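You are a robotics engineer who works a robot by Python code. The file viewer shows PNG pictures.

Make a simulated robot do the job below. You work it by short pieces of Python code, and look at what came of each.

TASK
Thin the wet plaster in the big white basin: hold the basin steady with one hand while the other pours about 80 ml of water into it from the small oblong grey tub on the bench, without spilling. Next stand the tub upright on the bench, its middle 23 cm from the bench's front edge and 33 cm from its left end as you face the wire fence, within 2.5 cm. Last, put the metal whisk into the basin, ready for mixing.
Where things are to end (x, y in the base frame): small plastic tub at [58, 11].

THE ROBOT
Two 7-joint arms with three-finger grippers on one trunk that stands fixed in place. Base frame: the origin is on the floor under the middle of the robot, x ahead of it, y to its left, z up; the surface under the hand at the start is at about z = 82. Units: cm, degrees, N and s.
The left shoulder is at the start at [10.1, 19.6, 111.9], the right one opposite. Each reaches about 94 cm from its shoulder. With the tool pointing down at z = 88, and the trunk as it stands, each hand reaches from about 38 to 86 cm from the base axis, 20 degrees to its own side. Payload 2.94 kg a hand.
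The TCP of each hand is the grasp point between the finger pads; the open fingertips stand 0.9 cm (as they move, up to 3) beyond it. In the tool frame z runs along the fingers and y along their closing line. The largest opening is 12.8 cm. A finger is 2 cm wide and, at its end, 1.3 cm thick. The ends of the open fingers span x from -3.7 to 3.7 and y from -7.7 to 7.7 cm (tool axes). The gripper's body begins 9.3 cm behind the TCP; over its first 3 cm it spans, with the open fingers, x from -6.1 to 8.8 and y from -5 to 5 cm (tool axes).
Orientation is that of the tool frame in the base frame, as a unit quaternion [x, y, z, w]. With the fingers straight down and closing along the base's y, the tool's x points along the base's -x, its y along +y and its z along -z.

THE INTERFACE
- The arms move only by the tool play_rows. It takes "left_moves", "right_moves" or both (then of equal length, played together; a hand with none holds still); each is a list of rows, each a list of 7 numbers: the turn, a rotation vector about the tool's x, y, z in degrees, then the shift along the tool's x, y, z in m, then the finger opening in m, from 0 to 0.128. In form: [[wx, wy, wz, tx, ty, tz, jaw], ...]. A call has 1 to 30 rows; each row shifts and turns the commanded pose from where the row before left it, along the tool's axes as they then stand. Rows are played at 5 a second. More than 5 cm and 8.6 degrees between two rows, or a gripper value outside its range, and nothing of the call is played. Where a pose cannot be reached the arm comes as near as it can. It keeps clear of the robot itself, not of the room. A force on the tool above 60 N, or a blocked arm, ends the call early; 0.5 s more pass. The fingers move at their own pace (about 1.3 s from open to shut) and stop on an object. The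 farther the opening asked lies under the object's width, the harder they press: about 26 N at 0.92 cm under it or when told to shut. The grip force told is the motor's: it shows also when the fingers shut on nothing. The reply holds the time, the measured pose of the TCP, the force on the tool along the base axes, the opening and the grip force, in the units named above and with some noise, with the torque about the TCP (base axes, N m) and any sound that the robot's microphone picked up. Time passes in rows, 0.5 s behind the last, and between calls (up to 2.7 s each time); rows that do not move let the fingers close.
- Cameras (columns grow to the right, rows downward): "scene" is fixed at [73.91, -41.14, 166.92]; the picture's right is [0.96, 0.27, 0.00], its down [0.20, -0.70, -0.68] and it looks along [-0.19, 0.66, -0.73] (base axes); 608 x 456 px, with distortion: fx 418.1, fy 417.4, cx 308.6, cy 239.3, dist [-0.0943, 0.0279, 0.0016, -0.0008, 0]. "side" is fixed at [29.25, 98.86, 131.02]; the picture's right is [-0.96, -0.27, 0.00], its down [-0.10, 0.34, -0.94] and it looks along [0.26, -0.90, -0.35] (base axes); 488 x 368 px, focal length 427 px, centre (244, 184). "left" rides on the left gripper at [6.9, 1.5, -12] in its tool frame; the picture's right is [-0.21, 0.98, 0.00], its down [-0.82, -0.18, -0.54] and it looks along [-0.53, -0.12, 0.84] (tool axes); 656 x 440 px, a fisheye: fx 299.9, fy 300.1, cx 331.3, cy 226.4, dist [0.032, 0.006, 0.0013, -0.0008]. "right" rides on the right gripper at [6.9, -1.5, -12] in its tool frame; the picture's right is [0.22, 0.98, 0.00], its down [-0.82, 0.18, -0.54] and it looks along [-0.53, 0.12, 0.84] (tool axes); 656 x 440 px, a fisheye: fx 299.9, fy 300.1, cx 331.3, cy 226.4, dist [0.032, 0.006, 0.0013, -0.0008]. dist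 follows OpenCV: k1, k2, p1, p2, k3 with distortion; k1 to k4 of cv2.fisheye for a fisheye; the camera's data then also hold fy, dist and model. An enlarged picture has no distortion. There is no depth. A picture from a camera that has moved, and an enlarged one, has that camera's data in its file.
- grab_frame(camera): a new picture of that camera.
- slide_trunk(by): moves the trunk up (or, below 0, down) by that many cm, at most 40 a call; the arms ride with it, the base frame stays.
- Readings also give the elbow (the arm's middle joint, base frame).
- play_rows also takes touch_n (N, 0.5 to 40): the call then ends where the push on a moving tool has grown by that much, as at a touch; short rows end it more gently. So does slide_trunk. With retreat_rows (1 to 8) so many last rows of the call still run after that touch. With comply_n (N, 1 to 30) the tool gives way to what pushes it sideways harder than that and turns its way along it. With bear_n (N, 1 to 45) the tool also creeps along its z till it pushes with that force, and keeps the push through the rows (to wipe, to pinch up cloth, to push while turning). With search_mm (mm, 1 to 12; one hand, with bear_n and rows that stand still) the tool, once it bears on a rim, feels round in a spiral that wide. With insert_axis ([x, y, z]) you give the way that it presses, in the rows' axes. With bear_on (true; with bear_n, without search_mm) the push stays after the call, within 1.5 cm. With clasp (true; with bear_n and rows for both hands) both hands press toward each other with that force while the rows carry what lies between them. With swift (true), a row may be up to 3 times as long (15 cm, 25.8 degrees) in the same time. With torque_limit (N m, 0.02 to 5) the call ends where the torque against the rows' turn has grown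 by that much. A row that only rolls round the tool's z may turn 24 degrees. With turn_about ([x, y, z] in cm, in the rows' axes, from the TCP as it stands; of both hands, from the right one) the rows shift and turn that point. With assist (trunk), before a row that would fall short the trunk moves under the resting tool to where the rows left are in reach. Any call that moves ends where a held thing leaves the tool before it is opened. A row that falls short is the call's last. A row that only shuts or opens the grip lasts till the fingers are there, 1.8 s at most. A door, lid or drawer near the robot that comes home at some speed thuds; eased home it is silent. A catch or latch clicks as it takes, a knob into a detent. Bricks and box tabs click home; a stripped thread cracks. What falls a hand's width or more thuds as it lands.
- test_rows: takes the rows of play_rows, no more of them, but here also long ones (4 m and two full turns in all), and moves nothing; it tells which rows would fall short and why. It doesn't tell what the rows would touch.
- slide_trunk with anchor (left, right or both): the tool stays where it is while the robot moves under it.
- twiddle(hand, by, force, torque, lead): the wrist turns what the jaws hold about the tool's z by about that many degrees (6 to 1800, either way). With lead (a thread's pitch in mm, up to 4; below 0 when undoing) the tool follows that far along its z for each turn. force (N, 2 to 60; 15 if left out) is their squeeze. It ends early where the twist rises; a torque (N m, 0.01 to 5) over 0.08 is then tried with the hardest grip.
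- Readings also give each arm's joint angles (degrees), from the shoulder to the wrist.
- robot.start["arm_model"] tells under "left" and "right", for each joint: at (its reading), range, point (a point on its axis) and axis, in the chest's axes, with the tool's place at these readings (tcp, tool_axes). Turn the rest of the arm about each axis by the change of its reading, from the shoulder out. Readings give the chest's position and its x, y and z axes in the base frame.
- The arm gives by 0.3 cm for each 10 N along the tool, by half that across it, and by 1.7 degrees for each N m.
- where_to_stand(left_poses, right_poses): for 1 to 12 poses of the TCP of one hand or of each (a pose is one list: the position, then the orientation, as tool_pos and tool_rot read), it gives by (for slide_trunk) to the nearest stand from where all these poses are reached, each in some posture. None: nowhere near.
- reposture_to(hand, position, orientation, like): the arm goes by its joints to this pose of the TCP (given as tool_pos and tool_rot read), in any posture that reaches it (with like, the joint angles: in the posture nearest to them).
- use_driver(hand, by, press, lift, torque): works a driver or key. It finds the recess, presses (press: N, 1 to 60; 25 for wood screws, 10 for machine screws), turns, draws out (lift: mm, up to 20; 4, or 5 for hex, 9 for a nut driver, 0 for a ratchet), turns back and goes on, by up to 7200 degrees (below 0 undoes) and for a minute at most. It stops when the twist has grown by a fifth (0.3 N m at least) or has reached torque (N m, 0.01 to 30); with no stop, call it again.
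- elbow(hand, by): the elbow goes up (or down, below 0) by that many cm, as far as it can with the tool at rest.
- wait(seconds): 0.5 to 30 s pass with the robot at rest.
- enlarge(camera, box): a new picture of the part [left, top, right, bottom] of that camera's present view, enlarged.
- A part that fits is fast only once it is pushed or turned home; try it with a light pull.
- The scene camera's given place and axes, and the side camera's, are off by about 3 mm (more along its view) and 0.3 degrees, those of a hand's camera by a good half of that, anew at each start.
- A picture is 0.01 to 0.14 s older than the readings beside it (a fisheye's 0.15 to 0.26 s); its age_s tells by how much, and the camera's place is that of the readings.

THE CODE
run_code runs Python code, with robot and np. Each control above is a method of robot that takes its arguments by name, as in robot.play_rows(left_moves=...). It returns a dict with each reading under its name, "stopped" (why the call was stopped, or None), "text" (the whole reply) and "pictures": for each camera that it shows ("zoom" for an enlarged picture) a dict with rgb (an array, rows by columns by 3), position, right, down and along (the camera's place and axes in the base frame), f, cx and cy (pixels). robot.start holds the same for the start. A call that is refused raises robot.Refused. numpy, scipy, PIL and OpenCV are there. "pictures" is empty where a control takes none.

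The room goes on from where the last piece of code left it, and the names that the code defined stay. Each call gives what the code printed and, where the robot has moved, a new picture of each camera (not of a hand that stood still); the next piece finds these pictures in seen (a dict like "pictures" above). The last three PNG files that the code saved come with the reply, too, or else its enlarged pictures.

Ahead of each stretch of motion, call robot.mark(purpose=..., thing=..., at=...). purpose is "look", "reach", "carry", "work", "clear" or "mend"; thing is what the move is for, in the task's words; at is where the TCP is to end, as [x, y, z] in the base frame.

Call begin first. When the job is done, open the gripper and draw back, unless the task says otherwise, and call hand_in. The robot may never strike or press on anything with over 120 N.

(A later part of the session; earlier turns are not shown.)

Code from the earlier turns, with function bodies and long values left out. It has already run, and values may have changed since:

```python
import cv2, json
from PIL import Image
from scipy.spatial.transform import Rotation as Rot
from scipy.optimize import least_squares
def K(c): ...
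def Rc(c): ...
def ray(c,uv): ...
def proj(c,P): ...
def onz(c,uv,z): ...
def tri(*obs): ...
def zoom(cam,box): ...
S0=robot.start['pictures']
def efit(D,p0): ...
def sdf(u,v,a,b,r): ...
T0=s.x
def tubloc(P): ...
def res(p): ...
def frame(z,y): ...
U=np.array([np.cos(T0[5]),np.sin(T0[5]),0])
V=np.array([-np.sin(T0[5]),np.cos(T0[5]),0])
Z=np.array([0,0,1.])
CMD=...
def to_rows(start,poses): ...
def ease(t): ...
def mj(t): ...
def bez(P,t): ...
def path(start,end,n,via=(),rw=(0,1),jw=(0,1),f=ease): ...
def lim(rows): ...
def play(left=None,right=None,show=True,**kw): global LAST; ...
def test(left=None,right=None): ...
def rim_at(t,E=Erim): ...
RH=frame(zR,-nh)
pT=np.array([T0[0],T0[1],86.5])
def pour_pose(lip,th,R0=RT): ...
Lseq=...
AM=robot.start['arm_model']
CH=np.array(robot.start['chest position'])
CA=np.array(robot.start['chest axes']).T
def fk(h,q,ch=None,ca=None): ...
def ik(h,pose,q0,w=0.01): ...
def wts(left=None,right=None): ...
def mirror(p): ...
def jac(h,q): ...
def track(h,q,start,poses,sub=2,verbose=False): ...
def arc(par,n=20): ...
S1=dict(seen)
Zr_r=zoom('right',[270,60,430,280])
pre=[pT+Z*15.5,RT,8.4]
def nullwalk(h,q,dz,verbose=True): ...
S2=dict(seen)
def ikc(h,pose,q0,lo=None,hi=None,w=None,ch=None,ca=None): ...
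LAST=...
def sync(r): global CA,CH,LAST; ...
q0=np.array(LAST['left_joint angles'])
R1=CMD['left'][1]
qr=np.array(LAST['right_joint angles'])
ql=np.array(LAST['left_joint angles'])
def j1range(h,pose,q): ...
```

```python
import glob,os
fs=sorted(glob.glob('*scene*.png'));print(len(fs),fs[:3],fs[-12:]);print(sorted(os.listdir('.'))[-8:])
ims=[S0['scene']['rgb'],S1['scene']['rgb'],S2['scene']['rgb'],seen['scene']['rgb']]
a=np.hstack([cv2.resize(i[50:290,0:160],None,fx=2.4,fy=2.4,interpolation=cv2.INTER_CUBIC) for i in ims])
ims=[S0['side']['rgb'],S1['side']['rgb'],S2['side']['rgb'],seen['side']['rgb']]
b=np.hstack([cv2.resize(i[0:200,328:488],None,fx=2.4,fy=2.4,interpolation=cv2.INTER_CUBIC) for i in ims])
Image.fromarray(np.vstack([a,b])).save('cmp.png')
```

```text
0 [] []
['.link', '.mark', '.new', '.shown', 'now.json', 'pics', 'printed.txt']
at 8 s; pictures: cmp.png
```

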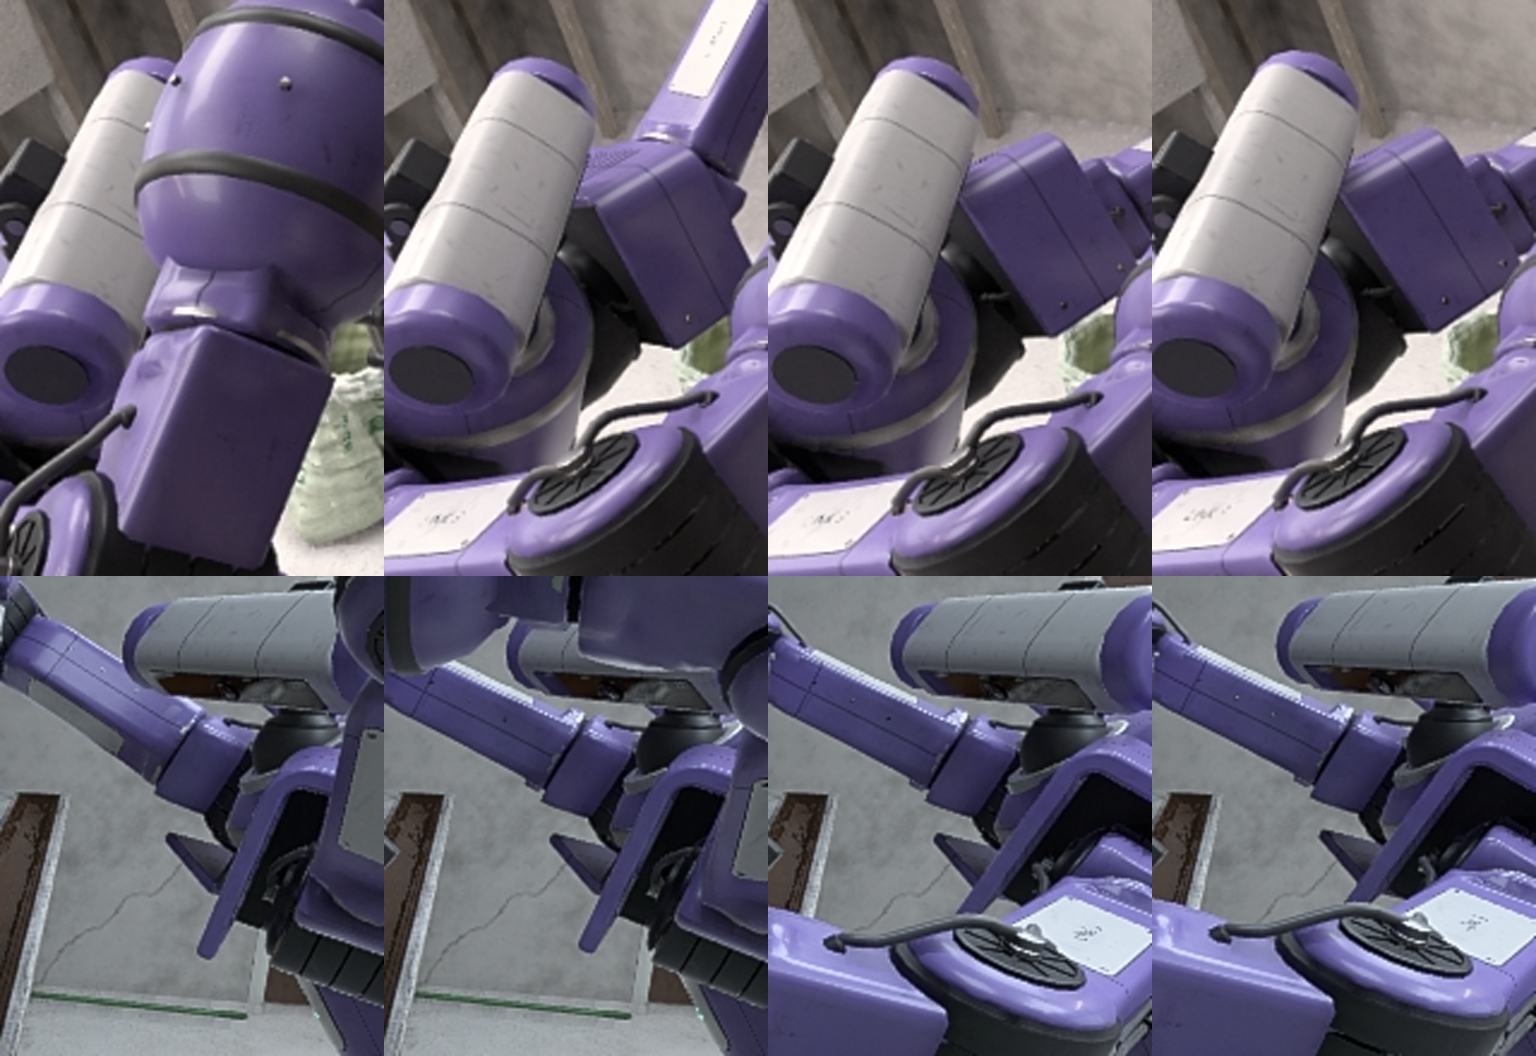

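```python
import re
def stop_at(h,ps):
    t=robot.test_rows(**{h+'_moves':to_rows(CMD[h],ps)})['text']
    if 'every row' in t: return None,t
    m=re.search(r'\(row (\d+): (.*?); short by ([\d.]+) cm',t);k=int(m[1])-1;d=float(m[3])
    a=ps[k-1] if k else CMD[h];b=ps[k];L=np.linalg.norm(b[0]-a[0]);f=1-d/L
    return [a[0]+(b[0]-a[0])*f,Rot.from_rotvec((b[1]*a[1].inv()).as_rotvec()*f)*a[1],a[2]],t
for p in ([64.6,42.6,75],[63.7,31.9,74.9],[63.7,28.3,72.5],[62.1,46.2,85.6],[65.4,41.5,62.9]):
    print(p,j1range('left',[np.array(p),R1],np.array([60,55,-10,75,60,-100,55.])))
RD=Rot.from_quat([0,1,0,0])
for w in ([[72.4,-31.6,102],[72.4,-31.6,60]],[[70,-20,102],[70,-20,60]],[[60,-20,102],[60,-20,50]],[[60,-50,102],[60,-50,60]],[[65,0,102],[65,0,60]],[[60,-20,102],[90,-20,102]],[[60,-25,95],[90,-25,88]]):
    ps=[[np.array(p,float),RD,6] for p in w];s,t=stop_at('right',ps)
    print(w,None if s is None else (s[0],j1range('right',s,np.array([135,50,-85,70,-77,70,-60.]))),t[35:200])
```

```text
[64.6, 42.6, 75] [array([130.,  68.]), array([61., 50.])]
[63.7, 31.9, 74.9] [array([135.,  63.]), array([61., 40.])]
[63.7, 28.3, 72.5] [array([133.,  57.]), array([61., 34.])]
[62.1, 46.2, 85.6] [array([137.,  86.]), array([62., 63.])]
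[65.4, 41.5, 62.9] [array([113.,  56.]), array([61., 41.])]
[[72.4, -31.6, 102], [72.4, -31.6, 60]] (array([ 72.4, -31.6,  94.8]), [array([149.,  59.]), array([92., 54.])]) (row 2: the arm would meet the robot's body; short by 34.8 cm and 0.0 degrees; another posture of the arm reaches the last pose; with assist the robot looks for a pl
[[70, -20, 102], [70, -20, 60]] (array([ 70., -20.,  89.]), [array([149.,  51.]), array([87., 45.])]) (row 2: the arm would meet the robot's body; short by 29.0 cm and 0.0 degrees; another posture of the arm reaches the last pose; with assist the robot looks for a pl
[[60, -20, 102], [60, -20, 50]] (array([ 60. , -20. ,  81.8]), [array([149.,  58.]), array([68., 47.])]) (row 2: the arm would meet the robot's body; short by 31.8 cm and 0.0 degrees; another posture of the arm reaches the last pose; with assist the robot looks for a pl
[[60, -50, 102], [60, -50, 60]] (array([ 59.71, -48.63, 102.02]), [array([152.,  96.]), array([76., 83.])])  2 (row 1: the arm would meet the robot's body; short by 1.4 cm and 1.0 degrees; another posture of the arm reaches the last pose; with assist the robot looks for a 
[[65, 0, 102], [65, 0, 60]] (array([65. ,  0. , 84.5]), [array([151.,  28.]), array([88., 26.])]) (row 2: the arm would meet the robot's body; short by 24.5 cm and 0.0 degrees; another posture of the arm reaches the last pose; with assist the robot looks for a pl
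[[60, -20, 102], [90, -20, 102]] (array([ 75.1, -20. , 102. ]), [array([153.,  46.]), array([109.,  47.])]) (row 2: the arm would meet the robot's body; short by 14.9 cm and 0.0 degrees; no clear posture reaches the last pose from here; with assist the robot looks for a pl
[[60, -25, 95], [90, -25, 88]] (array([ 69.65, -25.  ,  92.75]), [array([152.,  57.]), array([89., 53.])]) (row 2: the arm would meet the robot's body; short by 20.9 cm and 0.0 degrees; no clear posture reaches the last pose from here; with assist the robot looks for a pl
at 8 s; pictures: scene, side
```

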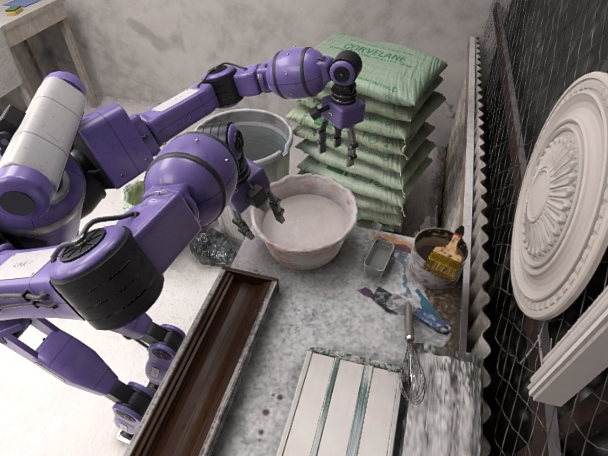

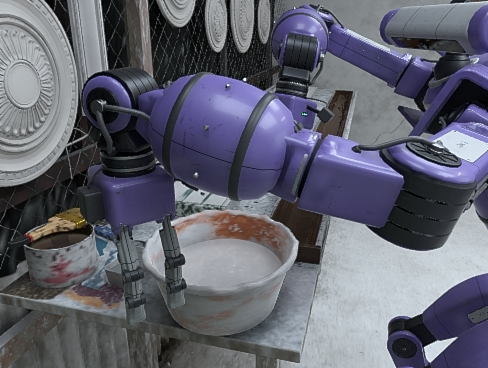

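```python
test(None,[mirror(p) for p in [pre]+Lseq])
st=[np.array(robot.start['right_tool_pos']),RD,6]
test(None,[st]+[mirror(p) for p in [pre]+Lseq])
# nearly straight arm: the first joint is then fixed by the pose
for j1 in range(50,160,10):
    p,R,pts=fk('left',np.array([j1,30,0,22,0,0,0.]))
    print(j1,p,j1range('left',[p,R],np.array([j1,30,0,22,0,5,0.])),robot.test_rows(left_moves=to_rows(CMD['left'],[[p,R,8]]))['text'][35:190])
```

```text
{'right_moves': (np.float64(60.0), np.float64(57.6))} right hand would fall short: row 3 (row 3: the arm would meet the robot's body; short by 7.6 cm and 0.0 degrees; another posture of the arm reaches the last pose; with assist the robot looks for a place from which the rows are in reach)
{'right_moves': (np.float64(80.5), np.float64(52.5))} right hand would fall short: row 4 (row 4: the arm would meet the robot's body; short by 9.7 cm and 0.0 degrees; another posture of the arm reaches the last pose; with assist the robot looks for a place from which the rows are in reach)
50 [61.77 50.87 41.14] [array([51., 30.]), array([50., 30.])] 
60 [74.55 46.4  50.15] [array([61., 30.]), array([60., 30.])] 
70 [85.44 41.69 61.26] [array([71., 30.]), array([70., 30.])] row 1: the arm would meet the robot's body; short by 4.5 cm and 8.0 degrees; the last pose is in reach with the trunk moved by -10.0 cm; with assist the ro
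80 [94.11 36.89 74.14] [array([81., 30.]), array([80., 30.])] row 1: the arm would meet the robot's body; short by 13.3 cm and 26.0 degrees; the last pose is in reach with the trunk moved by -5.0 cm; with assist the r
90 [100.31  32.14  88.4 ] [array([91., 30.]), array([90., 30.])] row 1: the arm would meet the robot's body; short by 45.6 cm and 91.0 degrees; the last pose is in reach with the trunk moved by -5.0 cm; with assist the r
100 [103.85  27.59 103.6 ] [array([101.,  30.]), array([100.,  30.])] row 1: the arm would meet the robot's body; short by 50.9 cm and 100.0 degrees; no clear posture reaches the last pose from here; with assist the robot loo
110 [104.61  23.36 119.27] [array([111.,  30.]), array([110.,  30.])] row 1: the arm would meet the robot's body; short by 58.8 cm and 111.0 degrees; no clear posture reaches the last pose from here; with assist the robot loo
120 [102.58  19.6  134.96] [array([121.,  30.]), array([120.,  30.])] row 1: the arm would meet the robot's body; short by 66.4 cm and 120.0 degrees; no clear posture reaches the last pose from here; with assist the robot loo
130 [ 97.81  16.42 150.17] [array([131.,  30.]), array([130.,  30.])] row 1: the arm would meet the robot's body; short by 72.8 cm and 126.0 degrees; no clear posture reaches the last pose from here; with assist the robot loo
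140 [ 90.46  13.91 164.44] [array([141.,  30.]), array([140.,  30.])] row 1: the arm would meet the robot's body; short by 79.6 cm and 131.0 degrees; no clear posture reaches the last pose from here; with assist the robot loo
150 [ 80.74  12.14 177.35] [array([150.,  30.]), array([150.,  30.])] row 1: the arm would meet the robot's body; short by 84.1 cm and 134.0 degrees; no clear posture reaches the last pose from here; with assist the robot loo
at 8 s; pictures: scene, side
```

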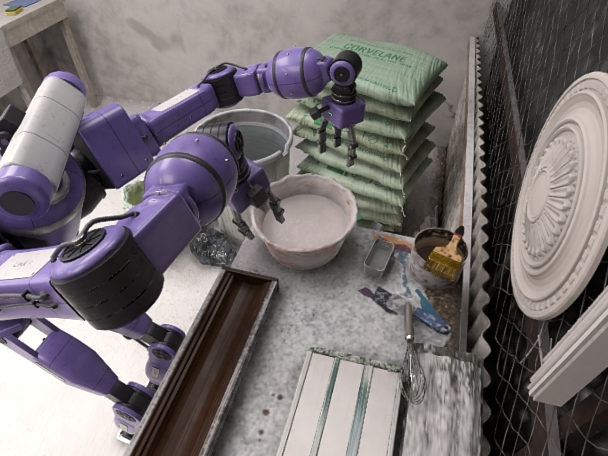

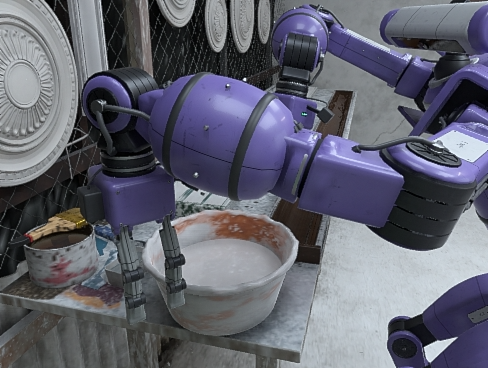

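```python
def tubgrasp(th,lean=0,dv=-1,z=86.5):
    t=np.radians(th);R=Rot.from_rotvec(-V*np.radians(lean))*frame(-Z*np.cos(t)+V*np.sin(t),U)
    return [np.array([T0[0],T0[1],z])+V*dv,R,8.0]
print(tubgrasp(30,5)[1].as_matrix())
for th in (25,30,35,40,45,50):
    for lean in (0,4,8):
        g=tubgrasp(th,lean);t=robot.test_rows(right_moves=to_rows(CMD['right'],[[g[0]+Z*14,g[1],8],g]))['text']
        print(th,lean,wts(None,[g]),t[28:210])
for p in ([64.1,35.5,107.2],[62.8,36.2,99.9],[55.3,17.5,100.9],[53.5,66,80],[60,45,84]):
    q,e=ikc('left',[np.array(p),R1],[60,135,20,70,130,-70,60],w=[.004]+[.0003]*6,lo={1:118});print(p,np.round(q),round(e,2))
```

```text
[[ 0.1   0.98  0.16]
 [ 0.86 -0.16  0.48]
 [ 0.5   0.09 -0.86]]
25 0 None  row 1, 2 (row 1: the arm would meet the robot's body; short by 6.4 cm and 16.0 degrees; the last pose is in reach with the trunk moved by -10.0 cm; with assist the robot looks for a
25 4 None  row 1, 2 (row 1: the arm would meet the robot's body; short by 4.3 cm and 11.0 degrees; the last pose is in reach with the trunk moved by -5.0 cm; with assist the robot looks for a 
25 8 -20.0  row 1, 2 (row 1: the arm would meet the robot's body; short by 4.3 cm and 11.0 degrees; another posture of the arm reaches the last pose; with assist the robot looks for a place fro
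30 0 None  row 1, 2 (row 1: the arm would meet the robot's body; short by 6.3 cm and 16.0 degrees; another posture of the arm reaches the last pose; with assist the robot looks for a place fro
30 4 -20.0  row 1, 2 (row 1: the arm would meet the robot's body; short by 3.3 cm and 8.0 degrees; another posture of the arm reaches the last pose; with assist the robot looks for a place from
30 8 -20.0  row 1, 2 (row 1: the arm would meet the robot's body; short by 3.0 cm and 7.0 degrees; another posture of the arm reaches the last pose; with assist the robot looks for a place from
35 0 -20.0  row 1, 2 (row 1: the arm would meet the robot's body; short by 6.4 cm and 16.0 degrees; another posture of the arm reaches the last pose; with assist the robot looks for a place fro
35 4 -20.0  row 1, 2 (row 1: the arm would meet the robot's body; short by 4.3 cm and 11.0 degrees; another posture of the arm reaches the last pose; with assist the robot looks for a place fro
35 8 -20.0  row 1, 2 (row 1: the arm would meet the robot's body; short by 2.2 cm and 5.0 degrees; another posture of the arm reaches the last pose; with assist the robot looks for a place from
40 0 -20.0  row 1, 2 (row 1: the arm would meet the robot's body; short by 5.6 cm and 15.0 degrees; another posture of the arm reaches the last pose; with assist the robot looks for a place fro
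40 4 -20.0  row 1, 2 (row 1: the arm would meet the robot's body; short by 5.2 cm and 13.0 degrees; another posture of the arm reaches the last pose; with assist the robot looks for a place fro
40 8 -20.0  row 1, 2 (row 1: the arm would meet the robot's body; short by 3.1 cm and 8.0 degrees; another posture of the arm reaches the last pose; with assist the robot looks for a place from
45 0 -20.0  row 1, 2 (row 1: the arm would meet the robot's body; short by 7.8 cm and 21.0 degrees; another posture of the arm reaches the last pose; with assist the robot looks for a place fro
45 4 -20.0  row 1, 2 (row 1: the arm would meet the robot's body; short by 7.6 cm and 20.0 degrees; another posture of the arm reaches the last pose; with assist the robot looks for a place fro
45 8 -20.0  row 1, 2 (row 1: the arm would meet the robot's body; short by 5.4 cm and 14.0 degrees; another posture of the arm reaches the last pose; with assist the robot looks for a place fro
50 0 -20.0  row 1, 2 (row 1: the arm would meet the robot's body; short by 10.8 cm and 29.0 degrees; another posture of the arm reaches the last pose; with assist the robot looks for a place fr
50 4 -20.0  row 1, 2 (row 1: the arm would meet the robot's body; short by 8.7 cm and 24.0 degrees; another posture of the arm reaches the last pose; with assist the robot looks for a place fro
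50 8 -20.0  row 1, 2 (row 1: the arm would meet the robot's body; short by 9.5 cm and 25.0 degrees; another posture of the arm reaches the last pose; with assist the robot looks for a place fro
[64.1, 35.5, 107.2] [-12. 147.  30.  70. 138. -80.  59.] 0.01
[62.8, 36.2, 99.9] [-12. 147.  22.  78. 140. -68.  59.] 0.0
[55.3, 17.5, 100.9] [-12. 147.  45. 102. 127. -69.  94.] 0.01
[53.5, 66, 80] [-54. 136.  18.  49. 164. -56.  12.] 0.01
[60, 45, 84] [-28. 147.  12.  78. 150. -47.  43.] 0.01
at 8 s; pictures: scene, side
```

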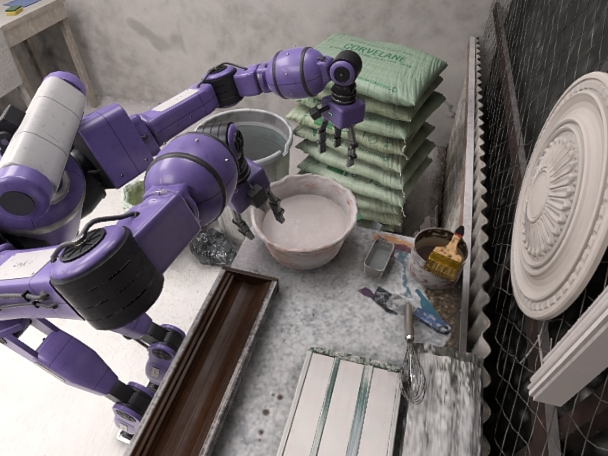

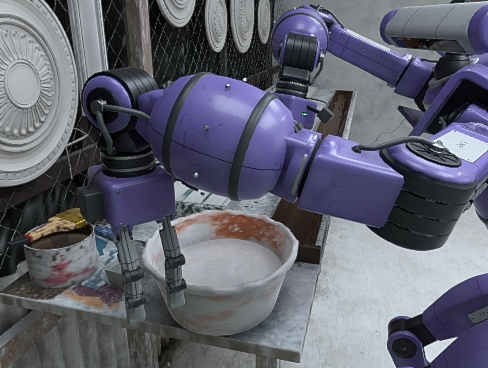

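```python
def trunk_guess(dz):
    th=np.arccos(.8446+dz/175);return np.array([6.65+22*(th-np.arccos(.8446)),0,113.7+dz]),Rot.from_euler('y',th).as_matrix()
def hold(t,back=0,tilt=16,sg=1):
    P,n=rim_at(t);a=np.radians(tilt);z=-Z*np.cos(a)-n*np.sin(a)
    return [P-n*.95-z*(.3+back),frame(z,sg*n),6.0]
for t in (70,85,100,115):
    for dz,back in ((0,7),(-20,7),(-20,0)):
        ch,ca=trunk_guess(dz);ps=hold(t,back)
        q,e=ikc('left',ps,[30,130,10,80,130,-90,10],lo={0:-10},hi={0:59},ch=ch,ca=ca);pts=fk('left',q,ch,ca)[2]
        print(t,dz,back,ps[0],np.round(q),round(e,2),pts[3],pts[5])
def tubpose(lip,yaw,tilt,g):
    # pose of the TCP when the tub's +V lip is at lip
    lip0=T0[:3]+V*5.1
    Q=Rot.from_euler('z',yaw,degrees=True)*Rot.from_rotvec(-U*np.radians(tilt))
    return [np.array(lip,float)+Q.apply(g[0]-lip0),Q*g[1],g[2]]
g=tubgrasp(32,4)
for dz in (-15,-20,-25):
    ch,ca=trunk_guess(dz);print(dz,ch)
    for nm,ps in (('grasp',g),('lift',[g[0]+Z*15,g[1]]),('lift2',[g[0]+Z*14-V*8-U*3,g[1]]),('p0',tubpose([51,29,101],0,0,g)),('p45',tubpose([51,29,97],0,45,g)),('p45y20',tubpose([52,29,97],20,45,g)),('p45y40',tubpose([54,30,97],40,45,g)),('place',tubpose([58.8,16,86],0,0,g))):
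        q,e=ikc('right',ps,[155,20,-90,70,-80,70,0],lo={0:146},ch=ch,ca=ca);pts=fk('right',q,ch,ca)[2]
        print('  ',nm,np.round(q),round(e,2),pts[3],pts[5])
```

```text
70 0 7 [ 54.86  49.82 100.92] [ -7. 128.  17.  68. 144. -84. -27.] 0.01 [ 24.16  48.23 129.29] [ 56.49  56.16 123.8 ]
70 -20 7 [ 54.86  49.82 100.92] [  29.  130.   16.   55.  136. -114.  -21.] 0.01 [ 26.07  47.07 112.39] [ 56.5   56.16 123.79]
70 -20 0 [54.37 47.95 94.19] [  42.  120.   10.   72.  129. -108.  -11.] 0.0 [ 23.78  50.96 107.69] [ 56.02  54.3  117.07]
85 0 7 [ 50.98  50.26 100.92] [ 34. 120. -16.  83. 136. -81.  -6.] 0.01 [ 17.8   51.49 128.38] [ 50.8   56.81 123.8 ]
85 -20 7 [ 50.98  50.26 100.92] [  59.  131.  -12.   69.  139. -108.   -3.] 0.01 [ 19.86  48.77 113.  ] [ 50.8   56.81 123.8 ]
85 -20 0 [51.04 48.33 94.19] [ 59. 138. -29.  82. 149. -91.  -9.] 0.01 [ 18.15  46.64 116.  ] [ 50.86  54.88 117.07]
100 0 7 [ 47.16  49.59 100.92] [ 45. 134. -40.  96. 149. -66.   1.] 0.01 [ 14.18  48.14 134.82] [ 45.13  55.82 123.8 ]
100 -20 7 [ 47.16  49.59 100.92] [ 59. 147. -34.  76. 157. -96.  -1.] 1.5 [ 16.19  43.32 119.48] [ 46.91  56.55 123.93]
100 -20 0 [47.76 47.76 94.19] [ 59. 147. -38.  88. 158. -84.  -0.] 1.74 [ 16.13  43.5  119.33] [ 47.85  54.75 116.95]
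115 0 7 [ 43.65  47.86 100.92] [ 50. 143. -50. 108. 154. -55.  13.] 0.01 [ 10.69  45.17 138.49] [ 39.97  53.28 123.8 ]
115 -20 7 [ 43.65  47.86 100.92] [ 59. 147. -33.  76. 157. -97.  16.] 5.89 [ 16.2   43.27 119.52] [ 47.03  56.08 124.48]
115 -20 0 [44.74 46.27 94.19] [ 59. 147. -38.  89. 157. -84.  16.] 5.72 [ 16.14  43.47 119.35] [ 48.06  54.09 116.75]
-15 [ 9.82  0.   98.7 ]
   grasp [146.  21. -95.  51. -58.  55. -26.] 0.01 [ 48.93  -8.86 107.66] [ 68.75  18.43 106.64]
   lift [152.  15. -76.  31. -67.  76. -30.] 0.02 [ 46.14  -4.59 111.7 ] [ 68.74  18.42 121.63]
   lift2 [150.  36. -78.  68. -68.  70. -15.] 0.0 [ 48.78 -17.75 112.64] [ 64.48  11.04 120.64]
   p0 [157.  45. -78. 103. -71.  64.  15.] 0.0 [ 46.15 -22.73 117.74] [ 46.51  10.78 121.66]
   p45 [166.  11. -85.  53. -61. 111.  -5.] 0.01 [ 40.87  -1.31 118.42] [ 49.83  30.59 124.83]
   p45y20 [166.  11. -85.  53. -66. 109. -26.] 0.01 [ 41.21  -1.73 118.31] [ 50.36  30.09 124.83]
   p45y40 [165.   9. -85.  47. -70. 106. -51.] 0.01 [ 41.    -0.55 117.46] [ 52.08  30.46 124.83]
   place [146.  62. -93. 114. -77.  49.   0.] 0.01 [ 45.49 -34.46 111.24] [ 54.32  -2.21 106.66]
-20 [10.76  0.   93.7 ]
   grasp [146.  22. -80.  51. -72.  65. -21.] 0.01 [ 50.11  -9.33 102.11] [ 68.75  18.43 106.63]
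   lift [160.  10. -75.  17. -66.  83. -35.] 0.07 [ 44.32  -1.19 108.9 ] [ 68.69  18.38 121.6 ]
   lift2 [156.  35. -76.  63. -67.  75. -16.] 0.0 [ 48.77 -16.77 109.72] [ 64.48  11.04 120.64]
   p0 [163.  44. -75.  98. -68.  69.  13.] 0.0 [ 46.14 -22.15 114.33] [ 46.51  10.78 121.66]
   p45 [170.  11. -80.  51. -63. 115.  -5.] 1.28 [ 41.23  -1.68 114.46] [ 49.57  29.53 124.2 ]
   p45y20 [170.  10. -79.  48. -69. 115. -28.] 0.45 [ 40.95  -1.01 114.23] [ 50.27  29.72 124.6 ]
   p45y40 [170.   6. -80.  39. -74. 113. -55.] 0.02 [ 40.03   1.09 113.38] [ 52.08  30.46 124.83]
   place [147.  64. -83. 113. -75.  58.   1.] 0.0 [ 46.24 -34.97 105.92] [ 54.32  -2.21 106.66]
-25 [11.67  0.   88.7 ]
   grasp [152.  22. -78.  49. -71.  70. -21.] 0.01 [50.22 -8.86 99.52] [ 68.75  18.43 106.63]
   lift [167.   8. -75.  11. -64.  86. -37.] 1.07 [ 43.12   0.15 106.03] [ 67.74  17.71 121.01]
   lift2 [162.  33. -74.  57. -66.  81. -17.] 0.0 [ 48.45 -15.26 106.84] [ 64.47  11.03 120.63]
   p0 [169.  43. -72.  93. -64.  75.  12.] 0.0 [ 45.98 -21.21 110.94] [ 46.51  10.78 121.66]
   p45 [170.  16. -71.  58. -67. 115.   1.] 5.21 [ 43.65  -4.4  109.43] [ 49.15  26.41 122.04]
   p45y20 [170.  15. -71.  55. -73. 115. -23.] 4.47 [ 43.48  -3.91 109.31] [ 49.8   26.57 122.34]
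   p45y40 [170.  11. -68.  46. -82. 115. -50.] 3.32 [ 42.5   -1.41 108.6 ] [ 51.47  27.82 122.87]
   place [153.  64. -79. 111. -71.  63.   1.] 0.0 [ 46.65 -34.78 102.26] [ 54.31  -2.21 106.66]
at 8 s; pictures: none, as the robot has not moved
```

```python
Lpre=hold(73,7);Lpre[2]=8.4
q0=np.array(LAST['left_joint angles'])
q1,e=ikc('left',Lpre,[12,131,0,72,145,-78,-20],lo={0:5},hi={0:59});print(q1,e)
low=999
for t in np.linspace(0,1,9):
    p,R,_=fk('left',q0+(q1-q0)*t);tips=p+R.apply([[3.7,5.5,2.5],[-3.7,5.5,2.5],[0,-5.5,2.5]]);low=min(low,tips[:,2].min());print(p,tips[:,2],tips[2,:2])
```

```text
[  5.   130.27   0.04  74.01 149.26 -78.88 -26.02] 0.7122964846776981
[56.04 55.07 98.99] [96.5  96.48 96.49] [60.24 51.52]
[53.86 56.1  98.84] [96.39 96.03 96.48] [57.51 51.91]
[52.15 56.63 99.16] [96.63 96.06 96.99] [55.21 51.9 ]
[50.99 56.66 99.78] [97.09 96.42 97.85] [53.43 51.48]
[ 50.43  56.2  100.52] [97.62 96.95 98.83] [52.21 50.68]
[ 50.47  55.27 101.19] [98.04 97.48 99.72] [51.54 49.51]
[ 51.07  53.88 101.61] [ 98.2   97.81 100.35] [51.41 47.98]
[ 52.14  52.06 101.61] [ 97.93  97.77 100.53] [51.74 46.13]
[ 53.58  49.86 101.04] [ 97.11  97.21 100.11] [52.44 44.  ]
at 8 s; pictures: none, as the robot has not moved
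```

```python
Lpre=hold(76,7);Lpre[2]=8.4
q1,e=ikc('left',Lpre,[12,129,0,74,143,-78,-20],lo={0:0},hi={0:59});print(q1,e)
robot.mark(purpose='reach',thing='big white basin',at=[float(x) for x in hold(76)[0]])
r=robot.reposture_to(hand='left',position=[float(x) for x in Lpre[0]],orientation=[float(x) for x in Lpre[1].as_quat()],like=[float(x) for x in q1])
CMD['left']=Lpre;print(r['text'])
robot.mark(purpose='reach',thing='small oblong grey tub',at=[float(x) for x in g[0]])
r=robot.slide_trunk(by=-15,anchor='both');sync(r);print(r['text'])
```

```text
[  5.44 127.88   2.19  73.93 146.43 -80.16 -21.59] 0.0018628939085865495
clock: 8.7
left_tool_pos: [55.22, 55.42, 98.98]
left_tool_rot: [-0.403, 0.915, -0.007, -0.005]
left_contact_force: [-1.1, 0.5, 0.2]
left_ft_torque: [0.01, 0.01, -0.02]
left_finger_gap: 8.34
left_gripper_force: 0.1
left_joint angles: [57.7, 93.8, -9.6, 77.1, 90.0, -104.1, 49.9]
left_elbow: [22.53, 53.85, 114.51]
right_tool_pos: [45.27, 19.13, 102.97]
right_tool_rot: [0.233, 0.962, 0.135, 0.033]
right_contact_force: [-0.2, 0.4, 0.2]
right_ft_torque: [0.0, 0.0, -0.01]
right_finger_gap: 5.95
right_gripper_force: 0.1
right_joint angles: [144.7, 38.4, -85.5, 109.0, -77.4, 67.7, -51.1]
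right_elbow: [44.71, -20.14, 130.15]
trunk travel left (down, up): [-34.3, 20.4]
chest position: [6.63, 0.07, 113.72]
chest axes: [[0.8445, 0.0, -0.5355], [0.0, 1.0, 0.0], [0.5355, 0.0, 0.8445]]
stops so far: 1
stopped (right hand): the arm was blocked (arm near the robot's body); the commanded pose is now the measured one
clock: 10.0
left_tool_pos: [55.18, 55.42, 98.99]
left_tool_rot: [-0.403, 0.915, -0.007, -0.005]
left_contact_force: [-0.2, 0.1, -0.7]
left_ft_torque: [0.0, -0.02, -0.01]
left_finger_gap: 8.33
left_gripper_force: 0.1
left_joint angles: [62.1, 96.5, -8.6, 76.5, 91.4, -107.8, 49.8]
left_elbow: [23.31, 53.59, 112.35]
left hand out of reach, approached as far as the arm can: row 1
right_tool_pos: [45.39, 19.05, 102.89]
right_tool_rot: [0.233, 0.963, 0.135, 0.034]
right_contact_force: [0.7, 0.4, 0.4]
right_ft_torque: [-0.01, -0.04, -0.02]
right_finger_gap: 5.95
right_gripper_force: 0.0
right_joint angles: [149.0, 39.6, -82.6, 107.7, -73.8, 71.4, -52.1]
right_elbow: [44.44, -20.46, 127.78]
trunk travel left (down, up): [-30.3, 24.4]
chest position: [7.34, 0.03, 110.13]
chest axes: [[0.8252, 0.0, -0.5649], [0.0, 1.0, 0.0001], [0.5649, -0.0001, 0.8252]]
stops so far: 1
at 10 s; pictures: scene, left, side
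```

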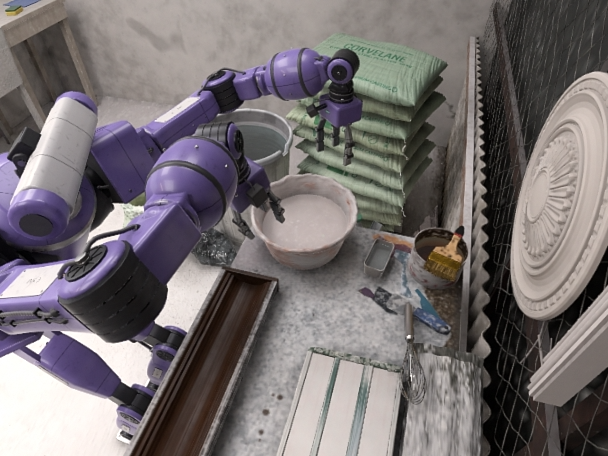

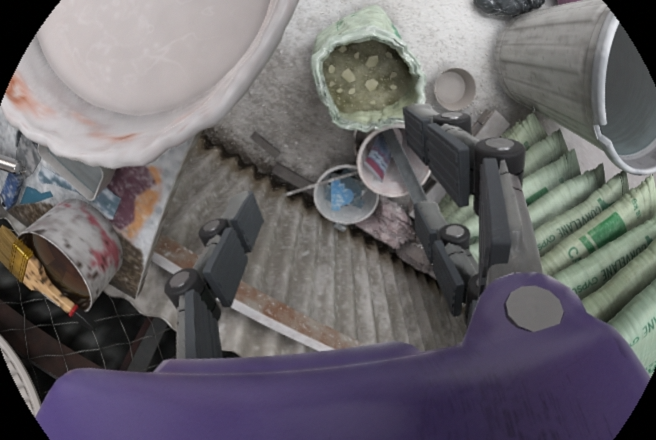

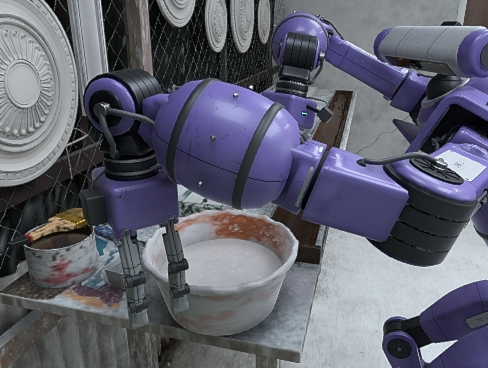

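```python
def meas(h,r=None):
    r=r or LAST;return [np.array(r[h+'_tool_pos'],float),Rot.from_quat(r[h+'_tool_rot']),CMD[h][2]]
CMD['left']=meas('left');CMD['right']=meas('right')
q1,e=ikc('left',Lpre,[15,128,0,73,143,-84,-20],lo={0:0},hi={0:59});print(q1,e)
q0=np.array(LAST['left_joint angles'])
print(min((lambda p,R,_:(p+R.apply([[3.7,5.5,2.5],[-3.7,5.5,2.5],[0,-5.5,2.5]]))[:,2].min())(*fk('left',q0+(q1-q0)*t)) for t in np.linspace(0,1,9)))
robot.mark(purpose='reach',thing='big white basin',at=[float(x) for x in hold(76)[0]])
r=robot.reposture_to(hand='left',position=[float(x) for x in Lpre[0]],orientation=[float(x) for x in Lpre[1].as_quat()],like=[float(x) for x in q1])
sync(r);print(r['text'])
if not r['stopped'] and np.linalg.norm(np.array(r['left_tool_pos'])-Lpre[0])<1:
    CMD['left']=Lpre
    robot.mark(purpose='reach',thing='small oblong grey tub',at=[float(x) for x in g[0]])
    r=robot.slide_trunk(by=-12,anchor='both');sync(r);print(r['text'])
else: CMD['left']=meas('left')
```

```text
[ 17.1  127.    -1.55  73.7  143.64 -85.59 -19.14] 0.000725595927933299
96.01260651276615
clock: 12.3
left_tool_pos: [53.32, 50.07, 100.84]
left_tool_rot: [0.071, 0.988, -0.138, -0.011]
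left_contact_force: [0.7, 0.1, 0.9]
left_ft_torque: [-0.02, 0.03, 0.02]
left_finger_gap: 8.33
left_gripper_force: 0.0
left_joint angles: [15.9, 125.1, 2.5, 73.2, 140.7, -87.2, -17.5]
left_elbow: [21.68, 49.31, 126.32]
right_tool_pos: [45.44, 19.09, 102.96]
right_tool_rot: [0.233, 0.962, 0.135, 0.033]
right_contact_force: [0.4, -0.1, 0.4]
right_ft_torque: [0.03, 0.01, -0.04]
right_finger_gap: 5.95
right_gripper_force: 0.0
right_joint angles: [148.9, 39.5, -82.7, 107.7, -73.9, 71.3, -52.1]
right_elbow: [44.44, -20.46, 127.78]
trunk travel left (down, up): [-30.3, 24.4]
chest position: [7.38, 0.03, 110.16]
chest axes: [[0.8251, 0.0, -0.565], [0.0, 1.0, 0.0001], [0.565, -0.0001, 0.8251]]
stops so far: 1
clock: 14.5
left_tool_pos: [53.38, 50.19, 100.96]
left_tool_rot: [0.069, 0.988, -0.138, -0.011]
left_contact_force: [0.1, -0.1, -0.3]
left_ft_torque: [-0.01, -0.02, 0.01]
left_finger_gap: 8.33
left_gripper_force: 0.0
left_joint angles: [41.0, 129.6, -4.7, 67.2, 140.3, -103.2, -15.2]
left_elbow: [22.52, 48.26, 117.14]
right_tool_pos: [45.37, 19.04, 103.01]
right_tool_rot: [0.233, 0.962, 0.135, 0.033]
right_contact_force: [0.3, 0.2, 0.6]
right_ft_torque: [0.04, 0.01, 0.02]
right_finger_gap: 5.95
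right_gripper_force: 0.1
right_joint angles: [162.8, 40.4, -74.2, 100.3, -63.9, 83.8, -54.0]
right_elbow: [44.77, -19.92, 119.8]
trunk travel left (down, up): [-18.3, 36.4]
chest position: [10.23, -0.08, 98.16]
chest axes: [[0.7589, 0.0, -0.6512], [0.0, 1.0, 0.0], [0.6512, 0.0, 0.7589]]
stops so far: 1
at 14 s; pictures: scene, left, side
```

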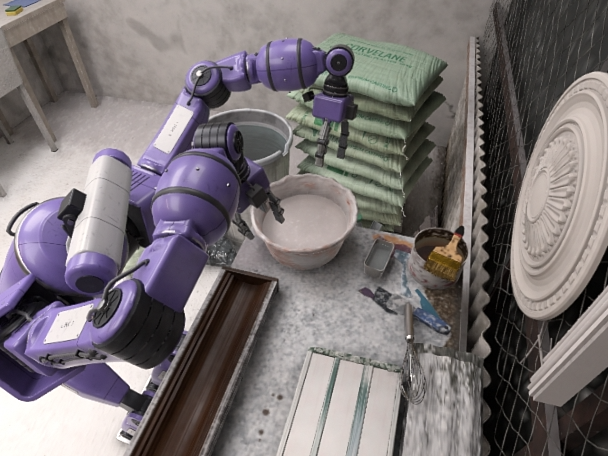

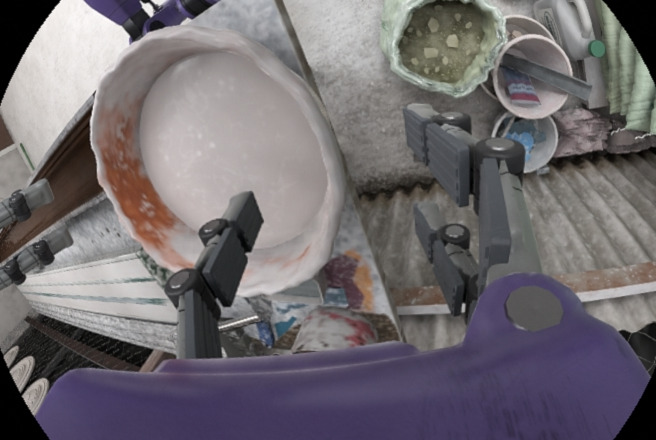

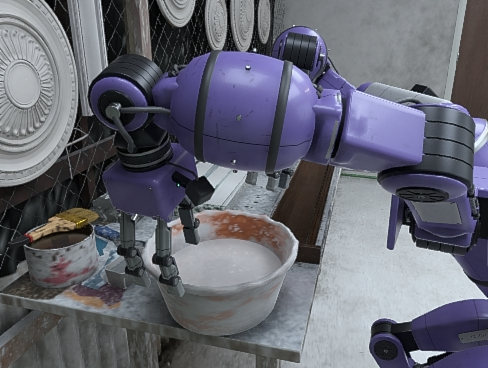

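```python
S3=dict(seen)
g=tubgrasp(32,3);H=hold(76)
def up(p,d): return [p[0]+np.array(d,float),p[1],p[2]]
for yaw,lip in ((0,[51,29]),(20,[52,29]),(-20,[50,29]),(40,[54,30])):
    Rs=[up(g,Z*14-V*8),g,up(g,Z*14-V*8),tubpose(lip+[101],yaw,0,g),tubpose(lip+[98],yaw,20,g),tubpose(lip+[96],yaw,45,g),tubpose(lip+[96],yaw,55,g),tubpose(lip+[101],yaw,0,g),tubpose([58.8,16,101],0,0,g),tubpose([58.8,16,86],0,0,g)]
    print(yaw,end=' ');test([H]*len(Rs),Rs)
Zr_l=zoom('left',[270,90,420,270])
c=S1['right'];P0=np.array([45.24,19.14,102.95]);R0=Rot.from_quat([0.233,0.962,0.135,0.033])
def intool(c,uv,P,R,axis,val):
    o,d=ray(c,uv);o=R.inv().apply(o-P);d=R.inv().apply(d);return o+d*(val-o[axis])/d[axis]
for uv,y in (((472,259),2.97),((438,358),2.97),((535,318),2.97),((482,428),2.97),((545,335),2.97),((487,435),2.97),((637,425),2.97),((553,560),2.97),((386,505),2.97),((362,572),2.97),((121,333),-2.97),((110,425),-2.97)):
    print(uv,intool(Zr_r,uv,P0,R0,1,y))
```

```text
0 {'left_moves': (np.float64(0.0), np.float64(7.0)), 'right_moves': (np.float64(74.2), np.float64(25.9))} right hand would fall short: row 2, 3, 6, 7, 8 (row 2: the arm would meet the robot's body; short by 13.2 cm and 0.0 degrees; another posture of the arm reaches the last pose; with assist the robot looks for a place from which the rows are in reach)
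20 {'left_moves': (np.float64(0.0), np.float64(7.0)), 'right_moves': (np.float64(74.2), np.float64(25.9))} right hand would fall short: row 2, 3, 6, 7, 8 (row 2: the arm would meet the robot's body; short by 13.2 cm and 0.0 degrees; another posture of the arm reaches the last pose; with assist the robot looks for a place from which the rows are in reach)
-20 {'left_moves': (np.float64(0.0), np.float64(7.0)), 'right_moves': (np.float64(74.2), np.float64(25.9))} right hand would fall short: row 2, 3, 5, 6, 7, 8 (row 2: the arm would meet the robot's body; short by 13.2 cm and 0.0 degrees; another posture of the arm reaches the last pose; with assist the robot looks for a place from which the rows are in reach)
40 {'left_moves': (np.float64(0.0), np.float64(7.0)), 'right_moves': (np.float64(74.2), np.float64(25.9))} right hand would fall short: row 2, 3, 5, 6, 7, 8 (row 2: the arm would meet the robot's body; short by 13.2 cm and 0.0 degrees; another posture of the arm reaches the last pose; with assist the robot looks for a place from which the rows are in reach)
(472, 259) [3.71 2.97 2.25]
(438, 358) [1.85 2.97 2.18]
(535, 318) [ 3.94  2.97 -1.39]
(482, 428) [ 2.09  2.97 -1.13]
(545, 335) [ 3.89  2.97 -1.92]
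(487, 435) [ 2.12  2.97 -1.41]
(637, 425) [ 4.06  2.97 -4.82]
(553, 560) [ 2.18  2.97 -4.59]
(386, 505) [-1.48  2.97  2.15]
(362, 572) [-3.28  2.97  2.16]
(121, 333) [ 0.74 -2.97  2.97]
(110, 425) [-1.37 -2.97  3.08]
at 14 s; pictures: scene, side, 501_zoom.png
```

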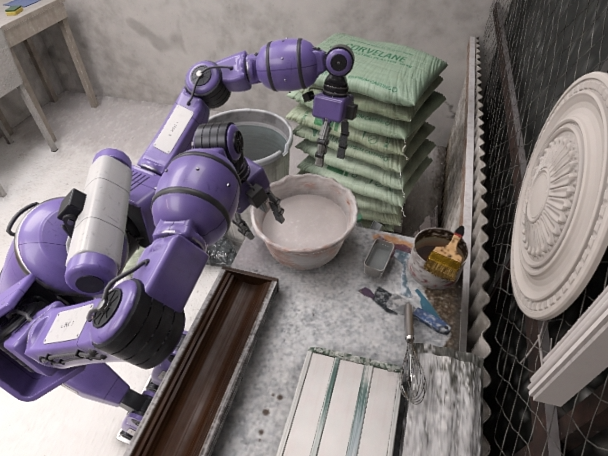

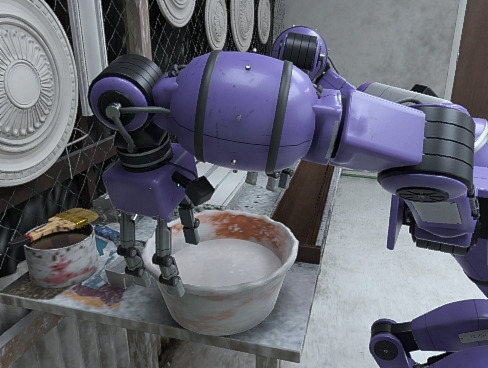

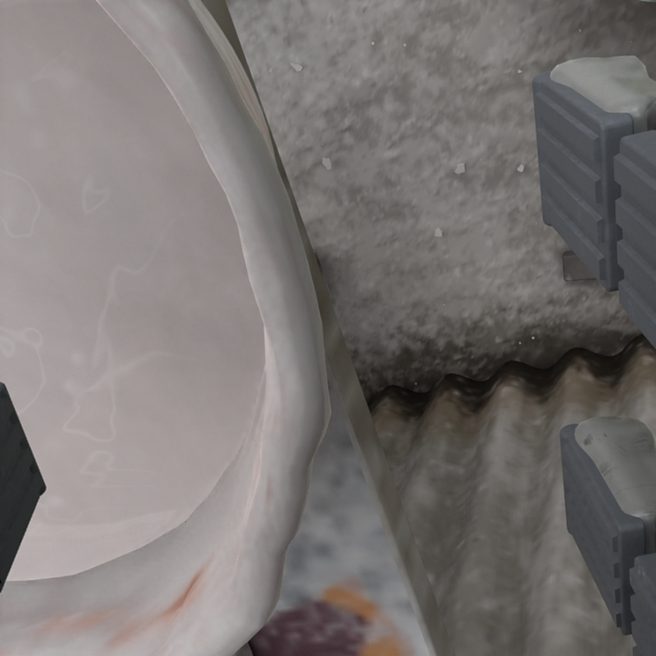

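```python
qr=np.array(LAST['right_joint angles'])
def at_j1(ps,j1): 
    q,e=ikc('right',ps,[j1,25,-90,70,-75,70,-10],lo={0:j1-.05},hi={0:j1+.05});return np.round(q),round(e,1)
g0=tubgrasp(32,3)
for w in ([up(g0,Z*14-V*8),g0],[up(g0,Z*14-V*20),up(g0,Z*14)],[up(g0,Z*14-V*20),up(g0,Z*4-V*20),up(g0,Z*4)],[up(g0,Z*14-V*20),up(g0,-V*20),g0],
          [up(g0,Z*14-V*20-U*20),up(g0,Z*14+V*15-U*20)],[up(g0,Z*14-V*20-U*20),up(g0,-V*20-U*20),up(g0,V*15-U*20)],[up(g0,Z*14-V*20-U*10),up(g0,Z*24+V*15-U*10)],
          [up(g0,Z*14-V*30),up(g0,-Z*30-V*30)]):
    s,t=stop_at('right',w)
    if s is None: print('ok');continue
    print(s[0],'wrist',s[0]-23.8*s[1].as_matrix()[:,2],t[28:100]);print('    ',at_j1(s,140),at_j1(s,145),at_j1(s,150))
g1=zoom('scene',[0,130,240,370])
```

```text
[71.15 24.17 97.96] wrist [ 68.03  11.91 118.12]  row 2 (row 2: the arm would meet the robot's body; short by 13.2 cm and
     (array([140.,  28., -60.,  59., -83.,  80., -18.]), np.float64(0.0)) (array([145.,  31., -72.,  59., -73.,  74., -20.]), np.float64(0.0)) (array([150.,  32., -83.,  59., -63.,  68., -22.]), np.float64(0.0))
[ 71.11  23.93 100.5 ] wrist [ 67.99  11.66 120.66]  row 2 (row 2: the arm would meet the robot's body; short by 6.8 cm and 
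     (array([140.,  26., -54.,  56., -88.,  85., -19.]), np.float64(0.0)) (array([145.,  29., -66.,  56., -76.,  78., -20.]), np.float64(0.0)) (array([150.,  31., -78.,  56., -66.,  73., -22.]), np.float64(0.0))
[71.21 24.52 90.5 ] wrist [ 68.08  12.25 110.66]  row 3 (row 3: the arm would meet the robot's body; short by 6.2 cm and 
     (array([140.,  32., -76.,  65., -75.,  66., -18.]), np.float64(0.0)) (array([145.,  32., -86.,  65., -66.,  61., -20.]), np.float64(0.0)) (array([150.,  32., -95.,  65., -57.,  56., -23.]), np.float64(0.0))
[70.98 23.14 86.5 ] wrist [ 67.85  10.87 106.66]  row 3 (row 3: the arm would meet the robot's body; short by 7.6 cm and 
     (array([140.,  35., -84.,  70., -72.,  59., -18.]), np.float64(0.0)) (array([145.,  35., -93.,  70., -63.,  54., -20.]), np.float64(0.0)) (array([ 150.,   34., -102.,   70.,  -54.,   49.,  -24.]), np.float64(0.0))
[ 52.    30.88 100.5 ] wrist [ 48.87  18.62 120.66]  row 2 (row 2: the arm would meet the robot's body; short by 18.1 cm and
     (array([140.,  24., -53.,  87., -93.,  85.,  15.]), np.float64(0.0)) (array([145.,  27., -60.,  88., -86.,  78.,  15.]), np.float64(0.0)) (array([150.,  30., -68.,  88., -81.,  72.,  14.]), np.float64(0.0))
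[51.88 30.19 86.5 ] wrist [ 48.76  17.93 106.66]  row 3 (row 3: the arm would meet the robot's body; short by 18.8 cm and
     (array([140.,  31., -77.,  99., -93.,  61.,  21.]), np.float64(0.0)) (array([145.,  32., -83.,  99., -89.,  56.,  21.]), np.float64(0.0)) (array([150.,  32., -89.,  99., -84.,  50.,  21.]), np.float64(0.0))
[ 61.66  28.02 104.98] wrist [ 58.53  15.75 125.13]  row 2 (row 2: the arm would meet the robot's body; short by 20.1 cm and
     (array([140.,  22., -43.,  68., -96.,  93.,  -3.]), np.float64(0.0)) (array([145.,  26., -55.,  69., -86.,  85.,  -3.]), np.float64(0.0)) (array([150.,  29., -65.,  69., -77.,  79.,  -4.]), np.float64(0.0))
[67.28  1.04 80.8 ] wrist [ 64.15 -11.22 100.96]  row 2 (row 2: the arm would meet the robot's body; short by 24.3 cm and
     (array([140.,  68., -98., 101., -65.,  47., -27.]), np.float64(0.0)) (array([ 145.,   67., -105.,  100.,  -61.,   43.,  -30.]), np.float64(0.0)) (array([ 150.,   66., -113.,  100.,  -56.,   40.,  -33.]), np.float64(0.0))
at 14 s; pictures: scene, side, 511_zoom.png
```

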